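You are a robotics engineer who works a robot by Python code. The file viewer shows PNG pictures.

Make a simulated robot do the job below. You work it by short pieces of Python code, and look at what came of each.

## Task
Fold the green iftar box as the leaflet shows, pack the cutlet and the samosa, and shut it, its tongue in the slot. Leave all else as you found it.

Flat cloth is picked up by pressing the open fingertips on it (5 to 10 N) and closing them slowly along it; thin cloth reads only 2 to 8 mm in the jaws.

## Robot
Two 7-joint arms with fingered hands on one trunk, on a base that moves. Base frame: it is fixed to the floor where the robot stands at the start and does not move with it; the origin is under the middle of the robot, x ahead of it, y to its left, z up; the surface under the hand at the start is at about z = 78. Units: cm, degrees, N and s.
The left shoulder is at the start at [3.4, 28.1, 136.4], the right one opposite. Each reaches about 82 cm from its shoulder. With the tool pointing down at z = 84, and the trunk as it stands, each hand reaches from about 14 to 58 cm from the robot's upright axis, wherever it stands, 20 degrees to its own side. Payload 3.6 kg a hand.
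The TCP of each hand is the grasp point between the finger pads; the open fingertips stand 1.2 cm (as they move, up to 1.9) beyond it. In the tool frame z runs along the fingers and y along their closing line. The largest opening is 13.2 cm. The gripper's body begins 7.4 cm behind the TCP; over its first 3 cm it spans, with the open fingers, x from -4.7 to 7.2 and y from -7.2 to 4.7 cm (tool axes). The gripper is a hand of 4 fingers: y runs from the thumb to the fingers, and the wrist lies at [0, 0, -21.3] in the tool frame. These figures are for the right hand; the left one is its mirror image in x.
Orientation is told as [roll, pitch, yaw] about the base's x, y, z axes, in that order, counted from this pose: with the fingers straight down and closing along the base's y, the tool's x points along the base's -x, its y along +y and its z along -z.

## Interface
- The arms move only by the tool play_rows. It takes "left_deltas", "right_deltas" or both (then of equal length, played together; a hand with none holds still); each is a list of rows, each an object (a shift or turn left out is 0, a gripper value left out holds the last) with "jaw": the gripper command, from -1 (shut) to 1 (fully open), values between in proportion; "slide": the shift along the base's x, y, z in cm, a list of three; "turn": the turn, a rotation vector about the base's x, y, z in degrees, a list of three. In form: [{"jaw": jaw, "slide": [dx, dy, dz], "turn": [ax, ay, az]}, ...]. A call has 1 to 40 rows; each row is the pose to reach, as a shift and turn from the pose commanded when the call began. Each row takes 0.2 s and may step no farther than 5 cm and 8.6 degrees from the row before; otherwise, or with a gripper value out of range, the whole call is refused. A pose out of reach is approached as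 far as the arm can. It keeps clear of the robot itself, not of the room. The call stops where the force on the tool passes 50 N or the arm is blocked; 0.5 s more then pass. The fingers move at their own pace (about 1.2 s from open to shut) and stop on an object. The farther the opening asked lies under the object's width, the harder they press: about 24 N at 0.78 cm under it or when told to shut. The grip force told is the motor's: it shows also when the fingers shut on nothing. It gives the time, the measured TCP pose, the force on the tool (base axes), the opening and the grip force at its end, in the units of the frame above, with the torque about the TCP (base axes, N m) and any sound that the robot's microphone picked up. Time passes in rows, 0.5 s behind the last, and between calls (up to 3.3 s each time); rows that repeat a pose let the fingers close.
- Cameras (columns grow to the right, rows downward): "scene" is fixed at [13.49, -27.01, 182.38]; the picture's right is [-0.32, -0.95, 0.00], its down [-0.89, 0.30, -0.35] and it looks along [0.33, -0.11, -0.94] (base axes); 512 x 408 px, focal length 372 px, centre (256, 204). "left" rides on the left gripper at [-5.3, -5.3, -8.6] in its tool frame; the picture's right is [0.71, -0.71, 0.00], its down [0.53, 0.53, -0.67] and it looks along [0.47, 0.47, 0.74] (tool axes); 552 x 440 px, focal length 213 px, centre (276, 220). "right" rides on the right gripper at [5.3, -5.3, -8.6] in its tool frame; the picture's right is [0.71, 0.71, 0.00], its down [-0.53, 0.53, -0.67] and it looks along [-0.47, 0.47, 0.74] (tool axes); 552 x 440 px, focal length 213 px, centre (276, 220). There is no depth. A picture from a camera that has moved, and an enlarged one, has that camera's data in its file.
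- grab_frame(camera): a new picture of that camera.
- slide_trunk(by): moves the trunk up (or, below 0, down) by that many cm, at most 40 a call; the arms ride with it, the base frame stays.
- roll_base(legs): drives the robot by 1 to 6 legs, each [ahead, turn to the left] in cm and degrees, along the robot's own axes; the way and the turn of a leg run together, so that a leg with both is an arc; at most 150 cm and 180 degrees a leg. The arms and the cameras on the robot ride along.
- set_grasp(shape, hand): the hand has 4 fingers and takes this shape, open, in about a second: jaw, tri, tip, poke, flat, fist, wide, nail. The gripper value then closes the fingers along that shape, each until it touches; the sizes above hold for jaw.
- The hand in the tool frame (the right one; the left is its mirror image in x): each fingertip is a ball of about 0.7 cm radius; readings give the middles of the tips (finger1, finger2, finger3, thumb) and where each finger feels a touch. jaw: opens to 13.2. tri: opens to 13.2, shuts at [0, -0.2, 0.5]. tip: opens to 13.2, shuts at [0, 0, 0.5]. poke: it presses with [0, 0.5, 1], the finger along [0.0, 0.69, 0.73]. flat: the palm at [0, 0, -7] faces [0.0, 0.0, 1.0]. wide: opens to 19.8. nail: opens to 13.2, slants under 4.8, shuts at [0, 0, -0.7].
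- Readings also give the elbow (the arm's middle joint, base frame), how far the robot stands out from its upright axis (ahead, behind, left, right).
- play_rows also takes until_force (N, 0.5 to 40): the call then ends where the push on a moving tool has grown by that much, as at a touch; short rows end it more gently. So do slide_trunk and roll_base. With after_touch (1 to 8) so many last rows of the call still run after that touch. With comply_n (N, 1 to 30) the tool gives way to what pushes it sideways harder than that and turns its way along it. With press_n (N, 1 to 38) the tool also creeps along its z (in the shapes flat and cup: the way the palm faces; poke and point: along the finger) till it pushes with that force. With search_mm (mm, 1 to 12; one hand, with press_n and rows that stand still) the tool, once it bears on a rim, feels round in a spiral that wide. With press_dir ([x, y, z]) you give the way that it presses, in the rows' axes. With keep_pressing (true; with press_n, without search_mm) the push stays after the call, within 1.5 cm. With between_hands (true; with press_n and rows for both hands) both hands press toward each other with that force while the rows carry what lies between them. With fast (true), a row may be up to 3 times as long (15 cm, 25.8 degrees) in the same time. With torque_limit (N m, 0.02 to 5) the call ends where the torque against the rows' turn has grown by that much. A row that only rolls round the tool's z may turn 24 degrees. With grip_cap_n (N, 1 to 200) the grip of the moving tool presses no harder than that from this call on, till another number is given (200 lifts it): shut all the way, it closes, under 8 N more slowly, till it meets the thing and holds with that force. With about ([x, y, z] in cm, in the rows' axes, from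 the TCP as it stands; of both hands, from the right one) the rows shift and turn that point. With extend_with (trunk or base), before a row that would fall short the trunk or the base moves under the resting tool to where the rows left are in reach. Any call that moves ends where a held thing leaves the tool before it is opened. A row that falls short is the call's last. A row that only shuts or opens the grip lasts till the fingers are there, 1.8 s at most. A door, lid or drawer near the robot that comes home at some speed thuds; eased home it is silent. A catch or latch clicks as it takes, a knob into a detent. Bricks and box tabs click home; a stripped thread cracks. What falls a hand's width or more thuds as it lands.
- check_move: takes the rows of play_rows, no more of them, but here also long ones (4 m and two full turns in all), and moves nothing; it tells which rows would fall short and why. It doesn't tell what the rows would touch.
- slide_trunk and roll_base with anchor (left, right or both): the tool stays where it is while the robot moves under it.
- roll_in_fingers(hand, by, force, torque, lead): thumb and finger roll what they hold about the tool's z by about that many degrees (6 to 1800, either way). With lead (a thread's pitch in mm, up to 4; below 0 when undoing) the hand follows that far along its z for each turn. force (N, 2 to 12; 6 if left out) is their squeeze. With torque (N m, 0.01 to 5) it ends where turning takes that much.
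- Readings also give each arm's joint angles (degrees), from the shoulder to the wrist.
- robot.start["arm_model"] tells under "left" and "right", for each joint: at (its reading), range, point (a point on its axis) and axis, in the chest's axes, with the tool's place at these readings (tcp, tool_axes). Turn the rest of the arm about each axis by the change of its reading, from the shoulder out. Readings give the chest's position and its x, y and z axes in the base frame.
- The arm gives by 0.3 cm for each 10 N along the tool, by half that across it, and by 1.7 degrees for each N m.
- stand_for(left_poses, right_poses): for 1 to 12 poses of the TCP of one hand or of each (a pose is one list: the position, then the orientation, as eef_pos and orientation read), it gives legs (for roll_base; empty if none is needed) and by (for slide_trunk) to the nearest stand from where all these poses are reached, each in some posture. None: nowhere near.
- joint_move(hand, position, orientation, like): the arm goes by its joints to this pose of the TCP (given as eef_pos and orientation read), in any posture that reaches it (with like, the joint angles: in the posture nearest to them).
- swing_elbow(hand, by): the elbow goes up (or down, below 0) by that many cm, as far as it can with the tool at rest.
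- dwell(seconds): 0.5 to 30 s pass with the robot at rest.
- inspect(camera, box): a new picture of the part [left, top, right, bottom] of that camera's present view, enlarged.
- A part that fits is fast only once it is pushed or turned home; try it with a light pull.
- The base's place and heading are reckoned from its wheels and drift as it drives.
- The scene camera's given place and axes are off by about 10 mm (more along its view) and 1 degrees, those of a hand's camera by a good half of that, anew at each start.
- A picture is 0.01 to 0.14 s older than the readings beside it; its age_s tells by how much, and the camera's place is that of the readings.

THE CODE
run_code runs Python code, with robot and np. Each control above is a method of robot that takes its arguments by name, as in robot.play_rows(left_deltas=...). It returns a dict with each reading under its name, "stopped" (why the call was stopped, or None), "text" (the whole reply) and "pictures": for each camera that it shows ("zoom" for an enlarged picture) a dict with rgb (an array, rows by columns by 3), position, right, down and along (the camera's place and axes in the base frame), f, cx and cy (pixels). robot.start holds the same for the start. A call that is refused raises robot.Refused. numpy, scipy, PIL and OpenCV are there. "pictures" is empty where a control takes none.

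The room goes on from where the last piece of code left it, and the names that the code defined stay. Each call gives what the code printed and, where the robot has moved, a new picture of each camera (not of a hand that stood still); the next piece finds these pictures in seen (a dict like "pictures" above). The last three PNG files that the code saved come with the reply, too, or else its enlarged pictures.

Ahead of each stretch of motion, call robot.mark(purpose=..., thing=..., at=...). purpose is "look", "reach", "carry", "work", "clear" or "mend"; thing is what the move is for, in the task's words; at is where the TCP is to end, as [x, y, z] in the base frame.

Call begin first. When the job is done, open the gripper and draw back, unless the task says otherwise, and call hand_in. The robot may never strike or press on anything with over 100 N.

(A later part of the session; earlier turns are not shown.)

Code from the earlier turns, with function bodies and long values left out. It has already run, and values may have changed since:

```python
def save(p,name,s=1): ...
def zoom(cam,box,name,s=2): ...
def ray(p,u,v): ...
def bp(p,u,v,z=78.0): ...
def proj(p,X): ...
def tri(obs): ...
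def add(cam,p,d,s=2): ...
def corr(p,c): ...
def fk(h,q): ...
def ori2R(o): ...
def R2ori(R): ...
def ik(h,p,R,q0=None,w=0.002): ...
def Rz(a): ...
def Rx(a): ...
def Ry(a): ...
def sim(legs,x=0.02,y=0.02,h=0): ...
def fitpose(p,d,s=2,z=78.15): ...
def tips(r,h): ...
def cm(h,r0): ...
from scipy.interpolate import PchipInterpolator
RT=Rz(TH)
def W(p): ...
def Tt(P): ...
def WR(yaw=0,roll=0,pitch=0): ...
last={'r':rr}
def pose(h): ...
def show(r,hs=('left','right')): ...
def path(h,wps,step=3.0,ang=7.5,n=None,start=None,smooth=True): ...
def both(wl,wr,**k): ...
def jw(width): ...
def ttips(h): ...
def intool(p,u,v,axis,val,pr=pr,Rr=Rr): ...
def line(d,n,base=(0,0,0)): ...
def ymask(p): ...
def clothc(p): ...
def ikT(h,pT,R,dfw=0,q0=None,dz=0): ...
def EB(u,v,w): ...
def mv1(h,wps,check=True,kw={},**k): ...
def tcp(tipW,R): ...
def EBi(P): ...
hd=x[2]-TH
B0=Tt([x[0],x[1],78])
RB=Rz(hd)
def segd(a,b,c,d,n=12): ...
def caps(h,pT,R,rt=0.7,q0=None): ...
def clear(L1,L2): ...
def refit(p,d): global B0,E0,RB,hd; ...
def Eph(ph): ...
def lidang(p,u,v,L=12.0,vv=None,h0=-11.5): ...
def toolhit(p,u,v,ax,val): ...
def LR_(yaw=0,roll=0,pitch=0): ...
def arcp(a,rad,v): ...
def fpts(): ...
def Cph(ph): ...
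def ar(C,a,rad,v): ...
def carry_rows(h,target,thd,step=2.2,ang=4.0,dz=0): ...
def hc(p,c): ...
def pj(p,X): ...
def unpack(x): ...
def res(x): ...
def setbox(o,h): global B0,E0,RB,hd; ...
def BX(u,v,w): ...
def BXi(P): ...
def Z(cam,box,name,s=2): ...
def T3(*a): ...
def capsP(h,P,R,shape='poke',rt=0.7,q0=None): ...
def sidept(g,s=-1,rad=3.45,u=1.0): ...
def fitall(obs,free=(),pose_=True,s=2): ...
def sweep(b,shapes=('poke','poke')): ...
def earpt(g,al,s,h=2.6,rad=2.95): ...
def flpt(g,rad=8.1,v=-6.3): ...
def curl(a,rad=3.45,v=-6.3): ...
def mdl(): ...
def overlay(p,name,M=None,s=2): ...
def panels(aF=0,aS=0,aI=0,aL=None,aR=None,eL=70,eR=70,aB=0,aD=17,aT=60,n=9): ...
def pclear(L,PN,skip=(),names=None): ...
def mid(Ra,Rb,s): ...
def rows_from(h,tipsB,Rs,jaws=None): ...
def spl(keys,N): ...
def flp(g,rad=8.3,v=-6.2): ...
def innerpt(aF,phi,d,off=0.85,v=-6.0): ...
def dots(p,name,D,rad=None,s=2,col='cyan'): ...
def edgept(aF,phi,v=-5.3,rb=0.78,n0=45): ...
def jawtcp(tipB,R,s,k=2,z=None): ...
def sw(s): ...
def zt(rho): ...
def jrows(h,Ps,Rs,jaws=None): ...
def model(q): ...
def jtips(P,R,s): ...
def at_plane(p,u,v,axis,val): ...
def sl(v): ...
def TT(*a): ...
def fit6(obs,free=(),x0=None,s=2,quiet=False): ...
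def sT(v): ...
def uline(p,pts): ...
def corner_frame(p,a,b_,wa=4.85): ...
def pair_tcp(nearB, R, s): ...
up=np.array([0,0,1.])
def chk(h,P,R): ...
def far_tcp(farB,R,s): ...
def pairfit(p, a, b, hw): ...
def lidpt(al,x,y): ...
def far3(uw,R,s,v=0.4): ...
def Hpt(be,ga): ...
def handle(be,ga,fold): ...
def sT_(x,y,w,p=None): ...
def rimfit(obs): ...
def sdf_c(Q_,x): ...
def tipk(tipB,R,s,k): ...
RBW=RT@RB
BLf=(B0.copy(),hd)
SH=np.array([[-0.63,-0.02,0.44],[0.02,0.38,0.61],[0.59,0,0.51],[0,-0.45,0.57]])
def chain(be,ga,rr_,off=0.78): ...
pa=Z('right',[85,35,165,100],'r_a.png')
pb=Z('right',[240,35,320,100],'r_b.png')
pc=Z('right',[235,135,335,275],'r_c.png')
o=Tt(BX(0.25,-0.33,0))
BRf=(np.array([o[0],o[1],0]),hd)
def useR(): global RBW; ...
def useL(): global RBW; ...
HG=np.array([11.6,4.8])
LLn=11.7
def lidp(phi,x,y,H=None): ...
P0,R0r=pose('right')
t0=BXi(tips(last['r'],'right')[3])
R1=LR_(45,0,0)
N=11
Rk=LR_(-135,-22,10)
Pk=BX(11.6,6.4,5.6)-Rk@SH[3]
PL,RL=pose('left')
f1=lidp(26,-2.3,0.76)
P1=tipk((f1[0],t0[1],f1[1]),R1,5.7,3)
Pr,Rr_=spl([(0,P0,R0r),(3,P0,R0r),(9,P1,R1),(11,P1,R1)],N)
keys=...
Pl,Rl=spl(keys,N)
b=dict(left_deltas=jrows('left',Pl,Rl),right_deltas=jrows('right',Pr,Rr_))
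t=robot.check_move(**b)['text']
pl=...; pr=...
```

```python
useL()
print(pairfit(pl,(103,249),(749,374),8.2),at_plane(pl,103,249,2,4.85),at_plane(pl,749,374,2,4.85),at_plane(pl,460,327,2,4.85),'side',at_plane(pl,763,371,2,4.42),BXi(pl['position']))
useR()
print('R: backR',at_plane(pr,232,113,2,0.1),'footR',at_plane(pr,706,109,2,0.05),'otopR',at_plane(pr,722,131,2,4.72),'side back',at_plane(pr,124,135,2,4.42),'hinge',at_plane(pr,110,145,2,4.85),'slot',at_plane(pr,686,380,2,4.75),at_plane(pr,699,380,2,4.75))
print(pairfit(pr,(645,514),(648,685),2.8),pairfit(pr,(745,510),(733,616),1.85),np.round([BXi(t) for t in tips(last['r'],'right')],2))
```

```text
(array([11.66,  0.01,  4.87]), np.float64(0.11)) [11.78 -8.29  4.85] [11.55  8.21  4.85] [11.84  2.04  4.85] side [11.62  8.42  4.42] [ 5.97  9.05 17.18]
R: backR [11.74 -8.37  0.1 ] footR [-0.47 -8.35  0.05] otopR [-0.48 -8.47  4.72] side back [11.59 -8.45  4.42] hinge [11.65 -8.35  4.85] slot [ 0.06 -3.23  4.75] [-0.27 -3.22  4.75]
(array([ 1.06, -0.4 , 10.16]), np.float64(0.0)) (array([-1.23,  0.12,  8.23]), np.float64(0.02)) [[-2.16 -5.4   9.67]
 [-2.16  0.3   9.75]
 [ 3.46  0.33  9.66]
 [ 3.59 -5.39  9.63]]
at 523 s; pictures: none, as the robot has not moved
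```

```python
useL()
robot.mark(purpose='work',thing='hinge of the lid, held down',at=[float(x) for x in pose('left')[0]-up*0.9])
r=robot.play_rows(left_deltas=[{'slide':[0,0,-0.3]},{'slide':[0,0,-0.5]}]+[{'slide':[0,0,-0.5]}]*4,press_n=5,press_dir=[0,0,-1],keep_pressing=True)
show(r);print(np.round([BXi(t) for t in tips(r,'left')],2),r['left_touch'] if 'left_touch' in r else None)
pl=Z('left',[100,80,440,350],'l_full.png');pr=Z('right',[40,20,440,340],'r_full.png')
```

```text
t 524.9 stopped: None
  left T [15.91  6.61  6.14] ori [8.2, -22.8, -141.9] F [ 0.74 -0.17  4.  ] w 0.0 g 24.2 q [ 56.  26. -57.  72.  82. -76.   6.]
  right T [ 5.42 -2.51 10.24] ori [0.1, -0.1, 38.2] F [-0.53  1.22  0.2 ] w 6.68 g 0.3 q [ 62.  19. -68.  98.  64. -95. -53.]
  > left_mean force: [0.5, 0.34, 4.94]
  > right_mean force: [0.5, 0.14, 0.35]
  > right_touch: [-, -, [-4.07, 0.36, 1.33], -]
  > left joints allow a turn about the tool's z of: [170.0, -170.0]
[[11.5   5.76  5.9 ]
 [12.27  5.8   5.83]
 [12.22  6.51  5.35]
 [11.58  6.29  5.64]] None
at 525 s; pictures: scene, left, l_full.png, r_full.png
```

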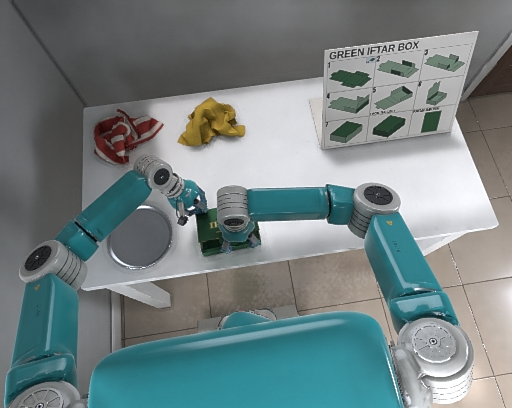

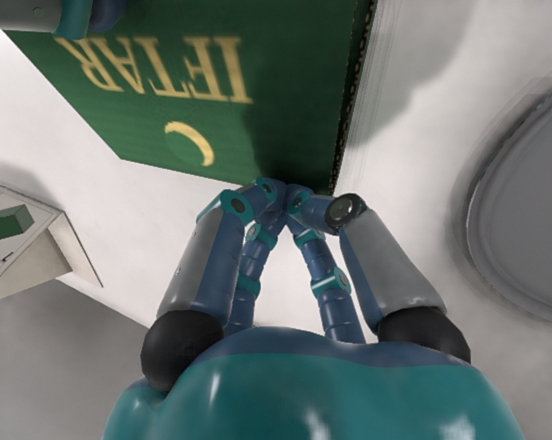

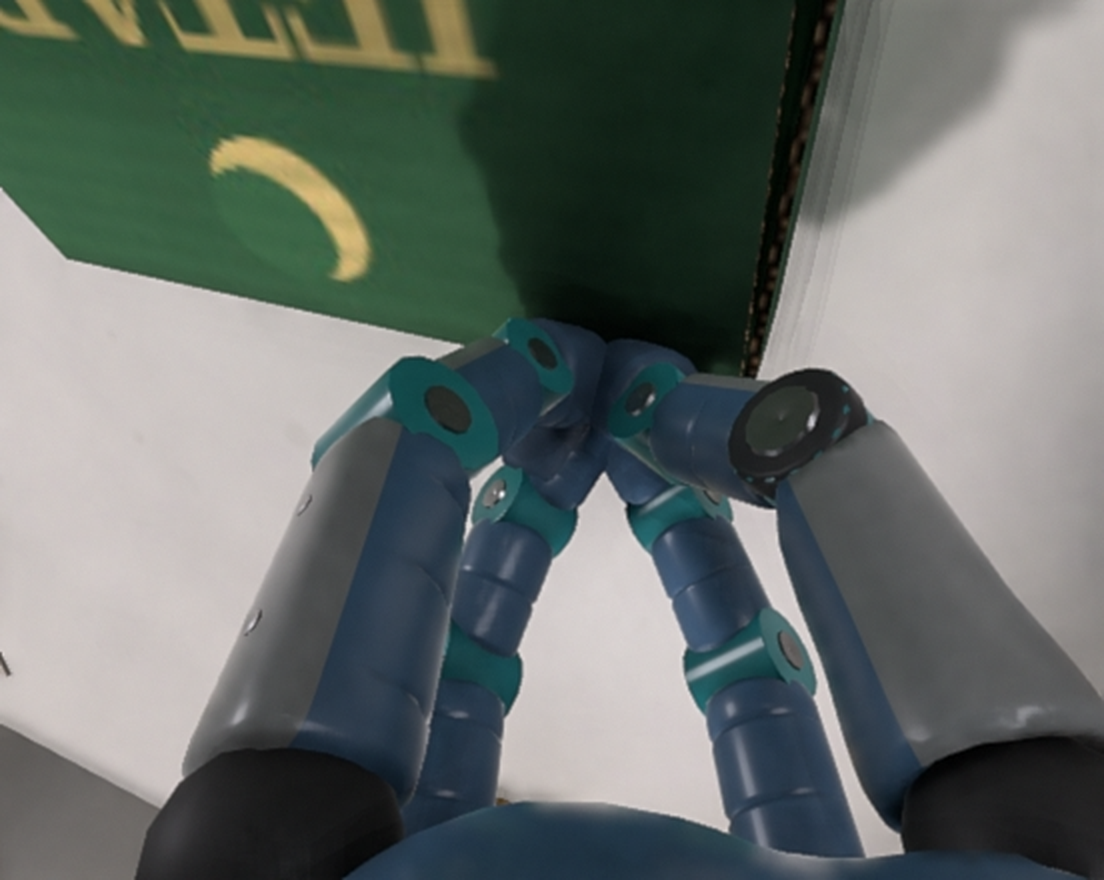

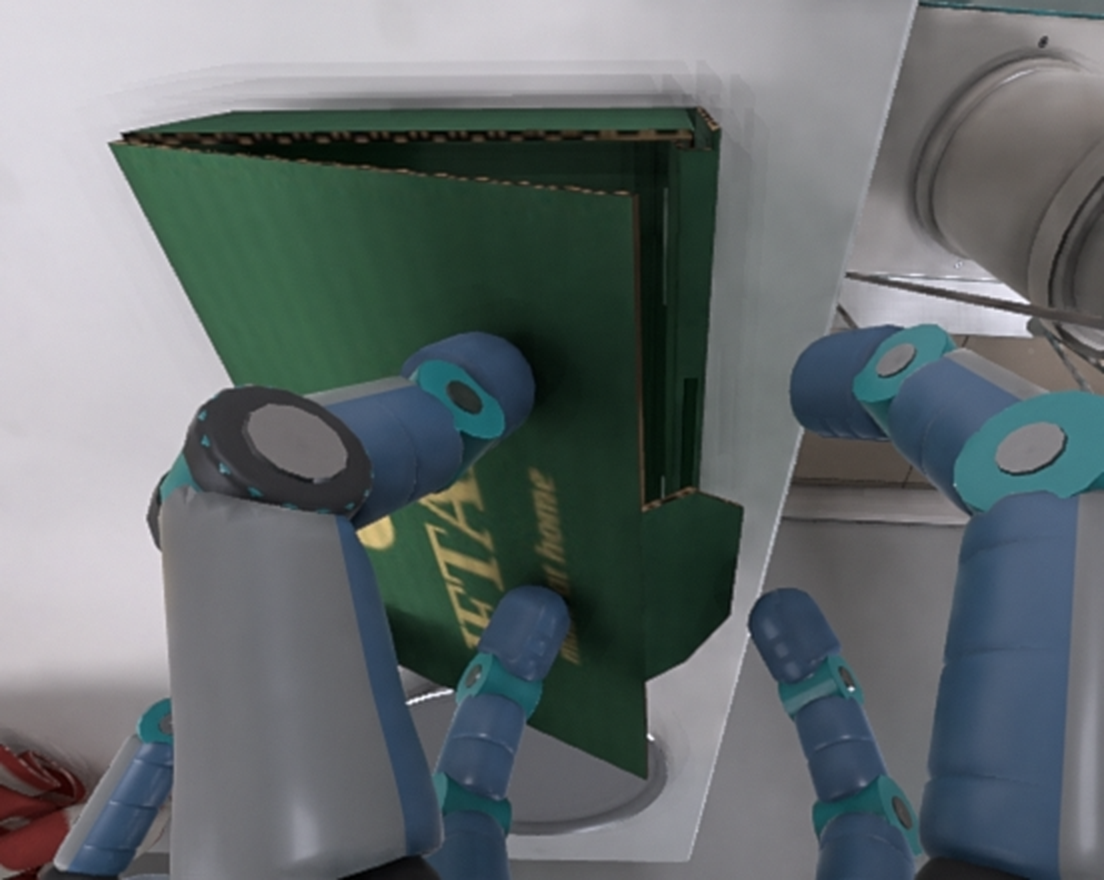

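```python
r=robot.play_rows(left_deltas=[{}]*2,press_n=8,press_dir=[0,0,-1],keep_pressing=True);show(r,['left'])
useR()
def claw(phi,xn,yn,v=1.0,roll=-1.0,H=None):
    pit=phi-np.degrees(np.arcsin((0.76-yn)/5.7));R=LR_(45,roll,pit);q=lidp(phi,xn,yn,H)
    return tipk((q[0],v,q[1]),R,5.7,1),R
def nb(th,d,o=0.75):
    t=np.radians(th);return d*np.cos(t)+o*np.sin(t),-d*np.sin(t)+o*np.cos(t)
P0,R0r=pose('right');tn=BXi(tips(last['r'],'right')[1]);a=np.radians(26.3);dq=tn[[0,2]]-lidp(26.3,0,0)
x0,y0=dq@[-np.cos(a),np.sin(a)],dq@[np.sin(a),np.cos(a)];print(x0,y0)
K=np.array([[0,26.3,x0,y0,tn[1],0],[2,23,*nb(59,2.2,0.8),0.7,-0.7],[5,19,*nb(78,1.9),1.0,-1],[9,14.7,*nb(95,1.75),1.0,-1]])
X=PchipInterpolator(K[:,0],K[:,1:])(np.arange(1,10))
PR=[claw(*x) for x in X];Ps=[p for p,_ in PR];Rs=[q for _,q in PR]
for P,R in PR: print(jtips(P,R,5.7)[[1,2]].tolist())
rr=jrows('right',Ps,Rs)
t=robot.check_move(right_deltas=rr)['text'];print(t[:100])
print(min(clear(capsP('left',*pose('left'),'jaw')[0],capsP('right',P,R,'jaw',rt=4.0)[0]) for P,R in zip(Ps,Rs)))
if 'short' not in t:
    robot.mark(purpose='work',thing='tongue of the lid, folded in over its slot',at=[float(x) for x in Ps[-1]])
    r=robot.play_rows(right_deltas=rr);show(r);print(np.round([BXi(t) for t in tips(r,'right')],2))
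    pr=Z('right',[20,20,440,340],'r_full.png');pc=Z('right',[255,165,375,275],'r_c.png')
```

```text
t 525.6 stopped: None
  left T [15.93  6.49  6.08] ori [8.3, -22.8, -141.9] F [-0.75  0.78  7.2 ] w 0.0 g 23.9 q [ 56.  26. -57.  71.  81. -76.   5.]
  > left_mean force: [0.16, 0.86, 6.19]
  > right_mean force: [0.21, 0.2, 0.67]
  > right_touch: [-, -, [-4.0, 0.36, 1.22], -]
  > left joints allow a turn about the tool's z of: [170.0, -170.0]
2.879978779868597 -1.6430459886527373
[[-1.7, 0.5, 9.2], [4.0, 0.5, 9.1]]
[[-1.4, 0.7, 8.7], [4.3, 0.7, 8.7]]
[[-1.3, 0.8, 8.2], [4.4, 0.8, 8.5]]
[[-1.2, 1.0, 7.8], [4.5, 1.0, 8.2]]
[[-1.1, 1.0, 7.4], [4.6, 1.0, 8.0]]
[[-1.0, 1.0, 7.0], [4.7, 1.0, 7.8]]
[[-0.9, 1.0, 6.7], [4.7, 1.0, 7.7]]
[[-0.8, 1.0, 6.4], [4.8, 1.0, 7.5]]
[[-0.8, 1.0, 6.2], [4.8, 1.0, 7.4]]
every row is in reach
right fingertips at the last pose, as now bent (base frame): [[39.9, -33.6, 84
(np.float64(4.18), 'f21', 'f21')
t 527.8 stopped: None
  left T [15.97  6.56  5.99] ori [8.3, -22.8, -141.9] F [0.99 1.81 7.6 ] w 0.0 g 24.3 q [ 56.  26. -57.  71.  81. -76.   5.]
  right T [ 6.61 -1.86  7.19] ori [-9.3, -7.8, 38.4] F [-2.08  0.23  1.2 ] w 6.7 g 0.1 q [ 61.  18. -74.  99.  49. -91. -48.]
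  > right_touch: [-, [-0.41, 3.74, 0.8], [-4.14, 0.36, 1.32], -]
  > right joints allow a turn about the tool's z of: [180.0, -140.0]
[[-0.85 -4.78  6.14]
 [-0.87  1.04  5.95]
 [ 4.8   0.92  7.16]
 [ 4.79 -4.8   7.31]]
at 528 s; pictures: scene, right, r_full.png, r_c.png
```

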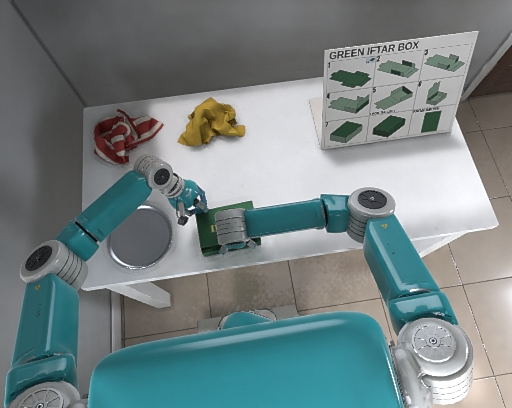

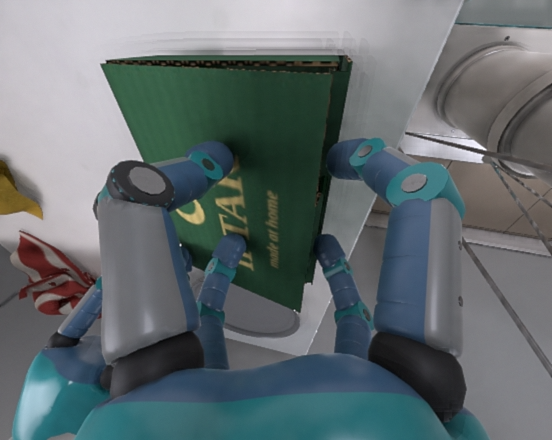

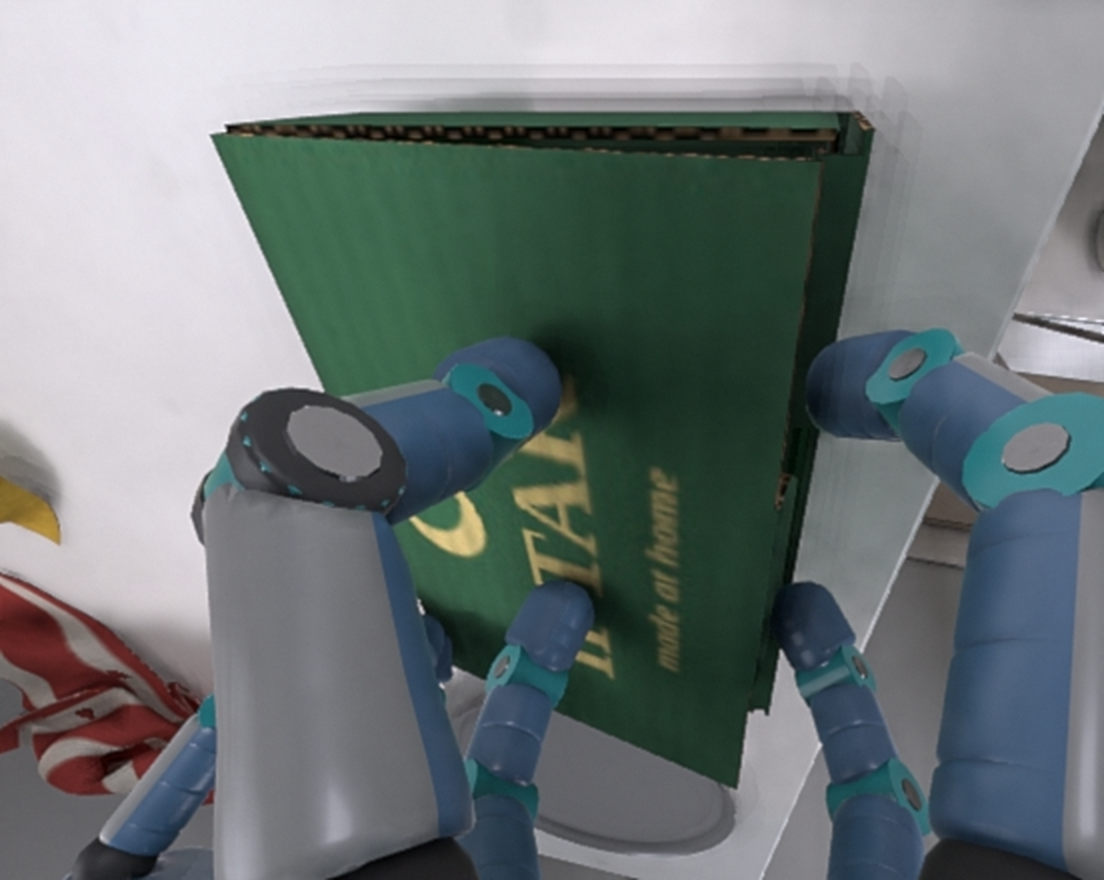

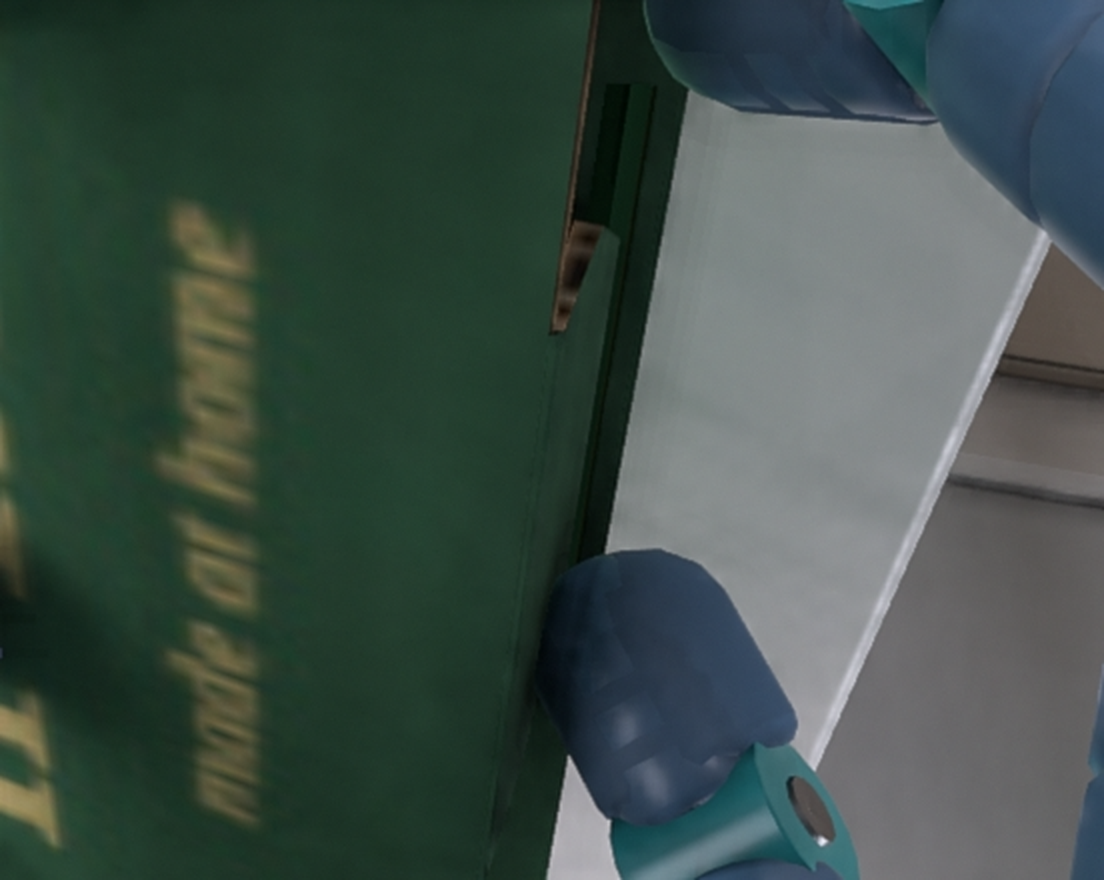

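```python
pd=Z('right',[300,172,350,222],'r_d.png')
print(BXi(pc['position']))
print('slot',at_plane(pc,607,85,2,4.75),at_plane(pc,656,85,2,4.75),'hinge',at_plane(pc,556,333,1,-2.9),'shoulder',at_plane(pc,604,225,1,-2.9),'tip',at_plane(pc,620,238,1,-1.95))
print('lid corners',at_plane(pr,211,134,2,4.85),at_plane(pr,818,162,1,-8.3),at_plane(pr,738,787,1,8.15),'backR',at_plane(pr,357,113,2,0.1),'otopR',at_plane(pr,875,129,2,4.72),'otopL',at_plane(pr,768,715,2,4.72))
```

```text
[-0.06 -9.33 15.9 ]
slot [-0.21 -3.1   4.75] [-0.55 -3.14  4.75] hinge [-0.08 -2.9   7.46] shoulder [-0.3  -2.9   6.23] tip [-0.46 -1.95  4.95]
lid corners [11.49 -8.25  4.85] [-0.   -8.3   7.58] [-0.07  8.15  7.51] backR [11.69 -8.25  0.1 ] otopR [-0.78 -8.38  4.72] otopL [-0.76  8.19  4.72]
at 528 s; pictures: r_d.png
```

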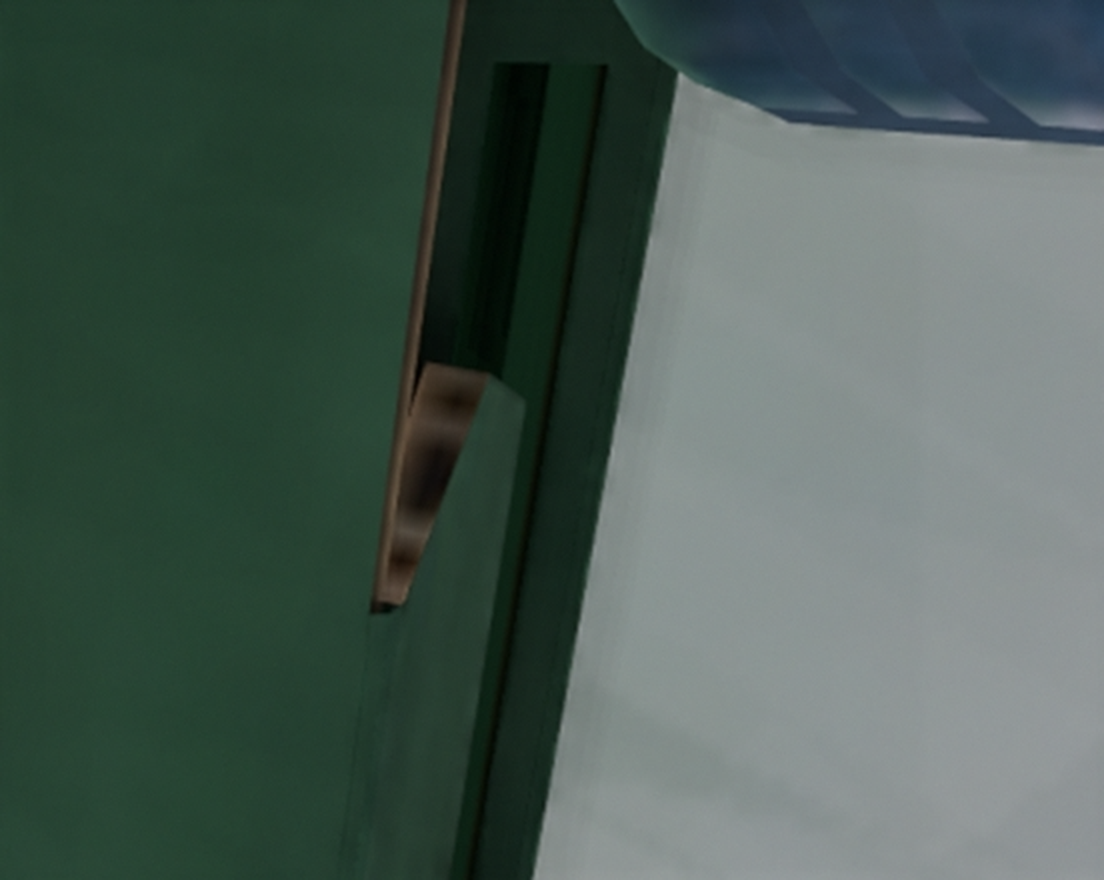

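```python
def relmove(dfar,dpitch,n):
    # move the far-left tip by dfar (box frame) and pitch about it
    P0,R0r=pose('right');f=tips(last['r'],'right')[2];Ps=[];Rs=[]
    for i in range(1,n+1):
        s=i/n;Rr=RBW@Ry(dpitch*s)@RBW.T;Ps.append(f+RBW@(np.array(dfar)*s)+Rr@(P0-f));Rs.append(Rr@R0r)
    return Ps,Rs
Ps,Rs=relmove([-0.12,0,-0.5],1.7,4)
print(np.round([BXi(Ps[-1]+Rs[-1]@np.array(t)) for t in last['r']['right_fingertips']],2))
robot.mark(purpose='work',thing='tongue of the lid, into its slot',at=[float(x) for x in Ps[-1]])
r=robot.play_rows(right_deltas=jrows('right',Ps,Rs));show(r);print(np.round([BXi(t) for t in tips(r,'right')],2))
pd=Z('right',[295,165,355,225],'r_d.png')
```

```text
[[-0.99 -4.78  5.81]
 [-1.02  1.04  5.62]
 [ 4.68  0.92  6.66]
 [ 4.68 -4.8   6.81]]
t 529.0 stopped: None
  left T [15.94  6.56  5.98] ori [8.6, -22.8, -142.0] F [0.74 0.95 7.7 ] w 0.0 g 24.4 q [ 55.  26. -57.  71.  81. -76.   5.]
  right T [ 6.59 -1.76  6.89] ori [-8.1, -6.7, 38.3] F [-1.66 -0.91  0.8 ] w 6.7 g 0.0 q [ 60.  18. -74.  98.  51. -91. -49.]
  > right_touch: [-, [-0.43, 3.62, 0.71], [-4.0, 0.4, 1.31], -]
  > right joints allow a turn about the tool's z of: [180.0, -140.0]
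[[-0.88 -4.68  5.92]
 [-0.81  0.99  5.84]
 [ 4.69  0.98  6.92]
 [ 4.78 -4.7   6.92]]
at 529 s; pictures: scene, right, r_d.png
```

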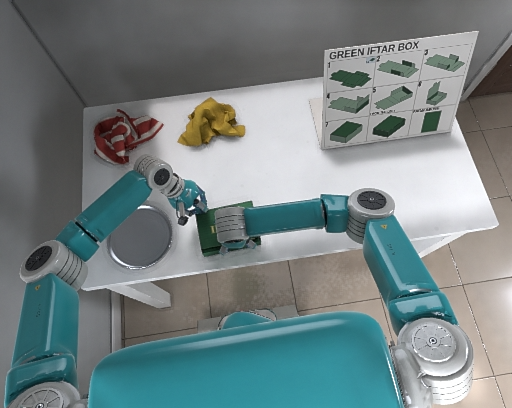

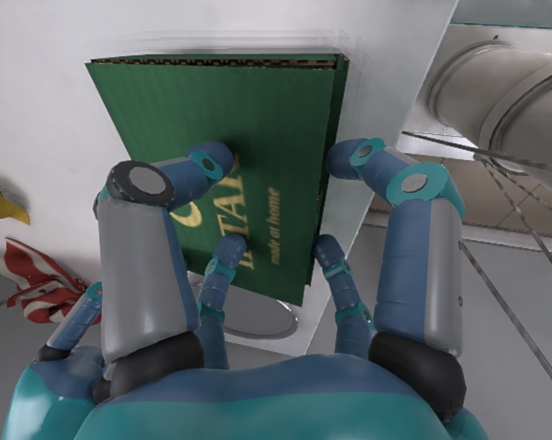

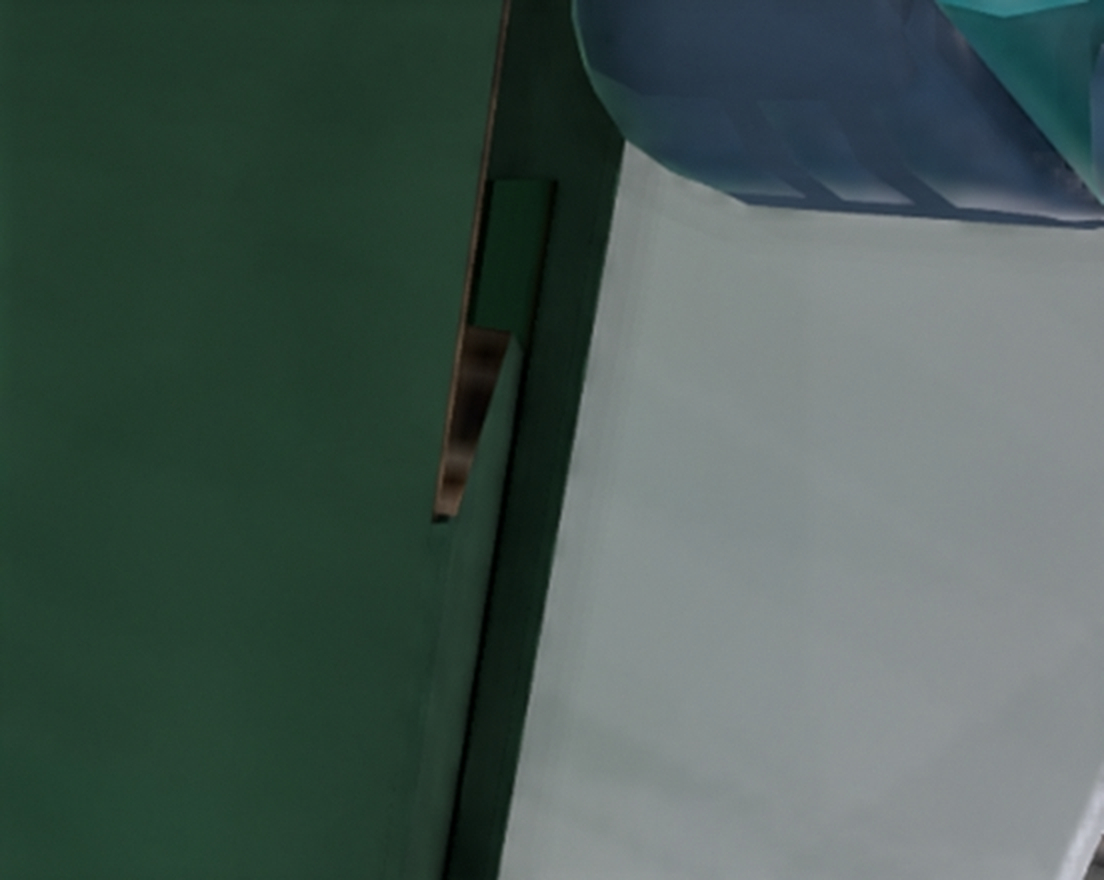

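```python
P0,R0r=pose('right');f=tips(last['r'],'right')[2]
K=np.array([[0,0,0,0],[3,-0.09,-0.62,5.3],[7,-0.24,-1.5,14.5]]);X=PchipInterpolator(K[:,0],K[:,1:])(np.arange(1,8))
Ps=[];Rs=[]
for du,dw,dp in X:
    Rr=RBW@Ry(dp)@RBW.T;Ps.append(f+RBW@[du,0,dw]+Rr@(P0-f));Rs.append(Rr@R0r)
print(np.round([BXi(Ps[-1]+Rs[-1]@np.array(t)) for t in last['r']['right_fingertips']],2))
robot.mark(purpose='work',thing='lid of the green iftar box, pressed shut',at=[float(x) for x in Ps[-1]])
r=robot.play_rows(right_deltas=jrows('right',Ps,Rs),until_force=10);show(r);print(np.round([BXi(t) for t in tips(r,'right')],2))
pr=Z('right',[20,20,440,340],'r_full.png');pd=Z('right',[265,150,345,260],'r_d.png')
```

```text
[[-1.2  -4.68  5.85]
 [-1.14  0.99  5.75]
 [ 4.45  0.98  5.42]
 [ 4.54 -4.7   5.4 ]]
t 530.9 stopped: None
  left T [15.92  6.55  5.98] ori [8.5, -22.8, -142.0] F [0.24 0.35 7.1 ] w 0.0 g 24.2 q [ 55.  26. -57.  71.  81. -76.   5.]
  right T [ 6.61 -1.7   6.44] ori [2.2, 2.9, 37.8] F [ 2.92 -2.62  7.3 ] w 6.75 g 0.1 q [ 61.  15. -69.  86.  64. -91. -59.]
  > right_touch: [-, -, [-4.02, -0.27, 1.18], -]
  > right joints allow a turn about the tool's z of: [250.0, -110.0]
[[-1.03 -4.61  6.14]
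 [-0.95  1.07  6.09]
 [ 4.65  1.04  5.8 ]
 [ 4.72 -4.64  5.73]]
at 531 s; pictures: scene, right, r_full.png, r_d.png
```

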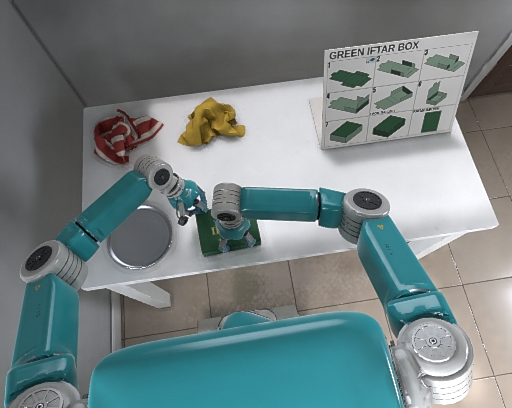

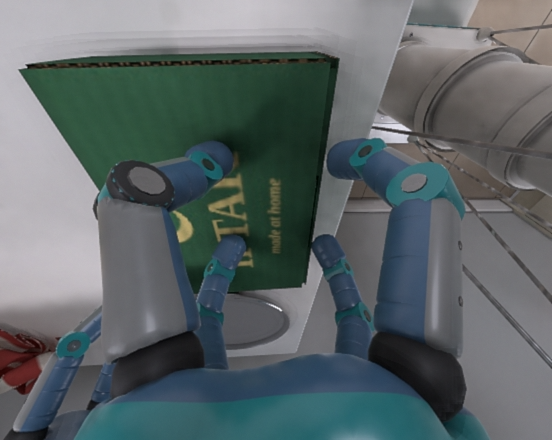

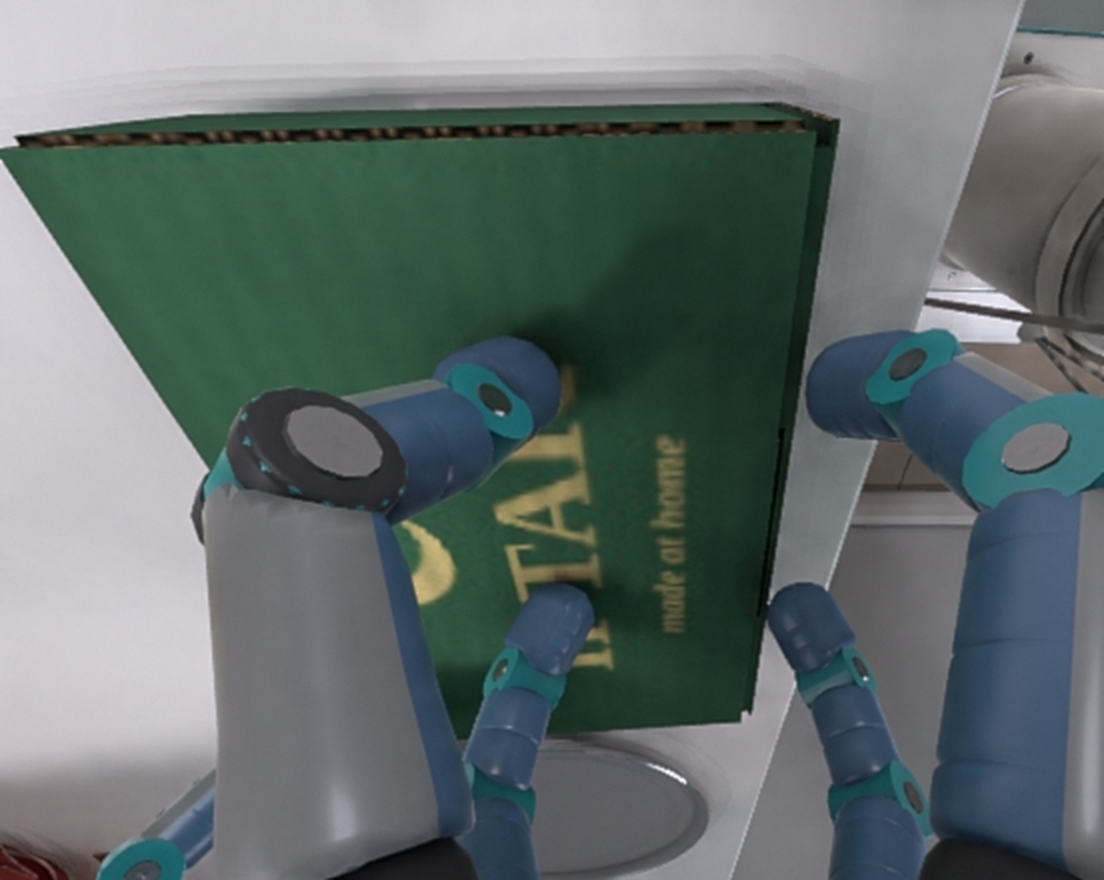

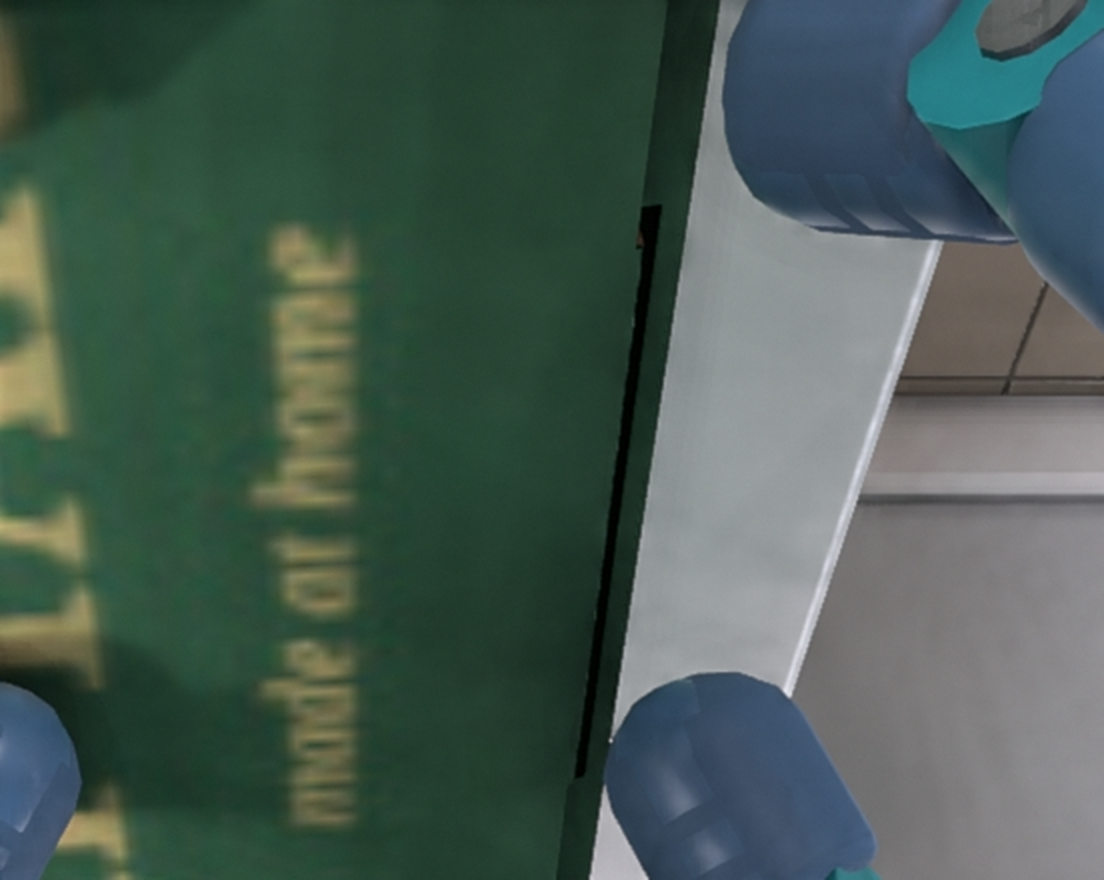

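```python
pa=Z('right',[300,45,350,85],'r_a.png');pb=Z('right',[285,268,325,300],'r_b.png');ps=Z('scene',[185,190,275,262],'s_a.png')
print('lid front',pairfit(pr,(815,133),(740,721),8.2),'outer top',pairfit(pr,(839,120),(752,712),8.29))
print(r['right_touch'],[l for l in r['text'].split('\n') if 'heard' in l])
```

```text
lid front (array([-0.18, -0.05,  4.89]), np.float64(0.01)) outer top (array([-0.64, -0.08,  4.52]), np.float64(0.01))
[None, None, [-4.02, -0.27, 1.18], None] []
at 531 s; pictures: r_a.png, r_b.png, s_a.png
```

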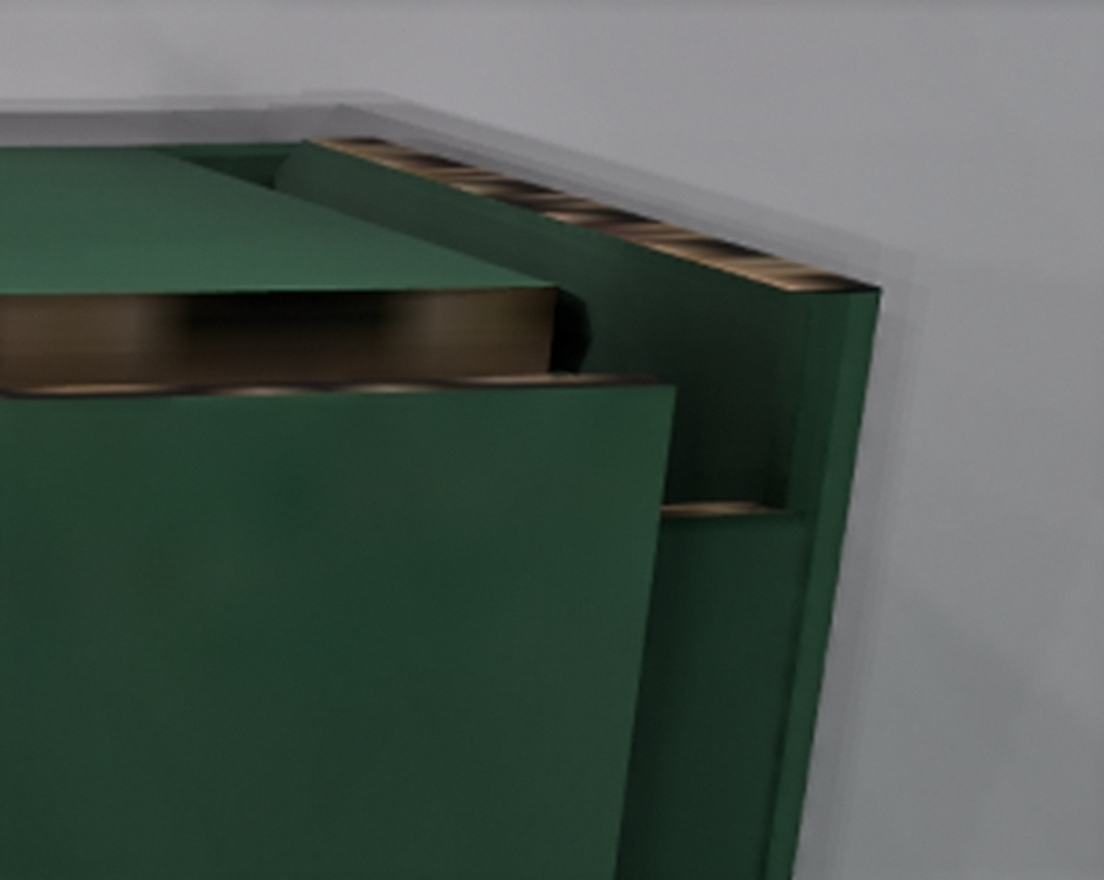

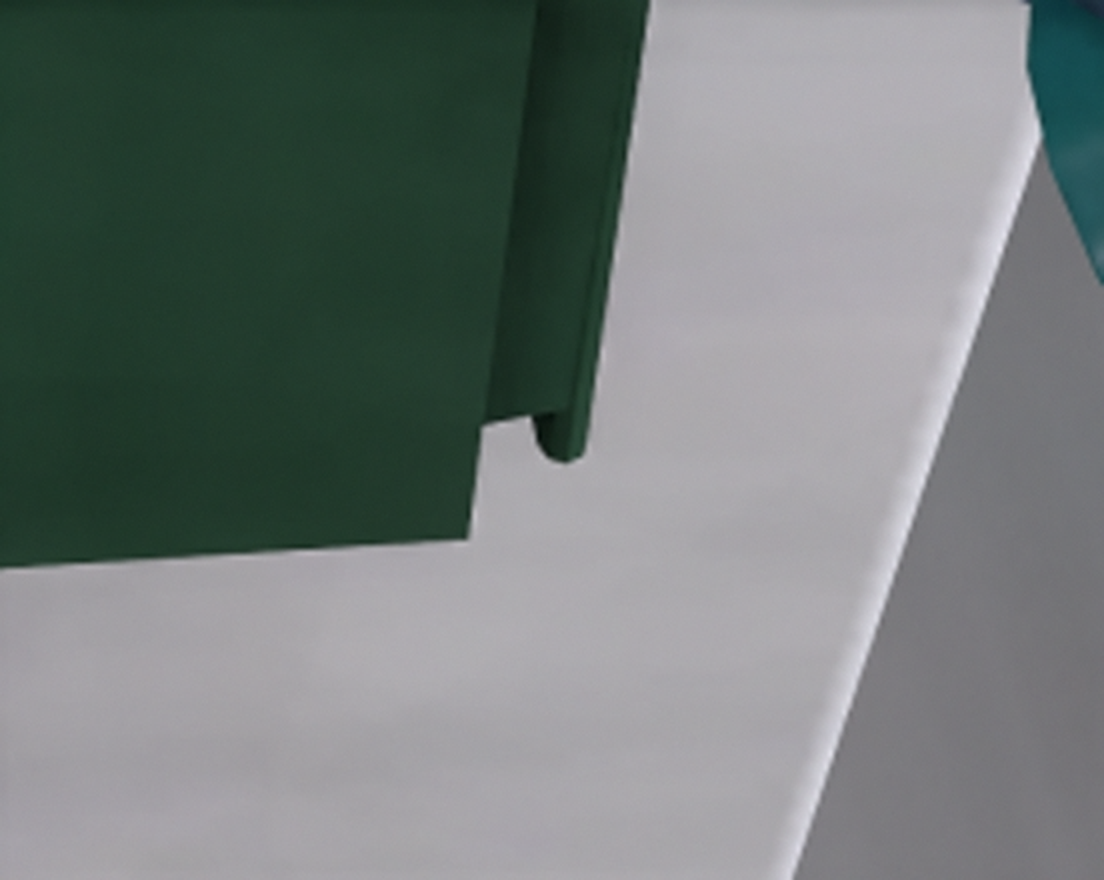

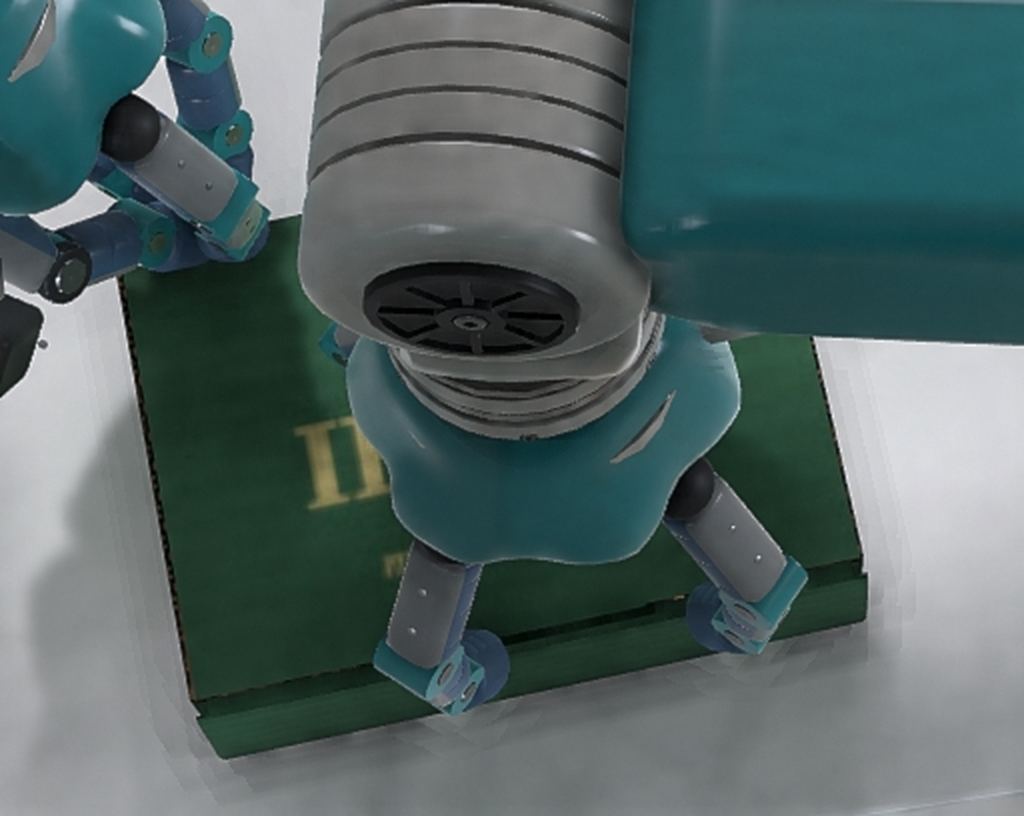

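```python
robot.mark(purpose='work',thing='lid of the green iftar box, pressed home',at=[float(x) for x in pose('right')[0]-up*0.1])
r=robot.play_rows(right_deltas=[{}]*5,press_n=14,press_dir=[0,0,-1]);show(r);print(np.round([BXi(t) for t in tips(r,'right')],2))
pa2=Z('right',[300,45,350,85],'r_a.png');pb2=Z('right',[285,268,325,300],'r_b.png')
```

```text
t 532.7 stopped: None
  left T [15.92  6.55  5.95] ori [8.6, -22.7, -142.0] F [ 1.94 -0.05  6.3 ] w 0.0 g 23.9 q [ 55.  26. -57.  71.  81. -76.   5.]
  right T [ 6.62 -1.65  6.39] ori [2.1, 2.3, 37.8] F [ 2.63 -1.04 15.  ] w 6.65 g 0.0 q [ 60.  16. -69.  87.  64. -91. -59.]
  > left_mean force: [1.4, 0.24, 7.38]
  > right_mean force: [2.25, -1.95, 12.79]
  > right_touch: [-, -, [-4.0, -0.33, 1.18], [-0.39, -4.32, 1.14]]
  > right joints allow a turn about the tool's z of: [250.0, -110.0]
[[-1.01 -4.56  6.04]
 [-0.93  1.11  6.04]
 [ 4.67  1.06  5.72]
 [ 4.74 -4.59  5.69]]
at 533 s; pictures: scene, r_a.png, r_b.png
```

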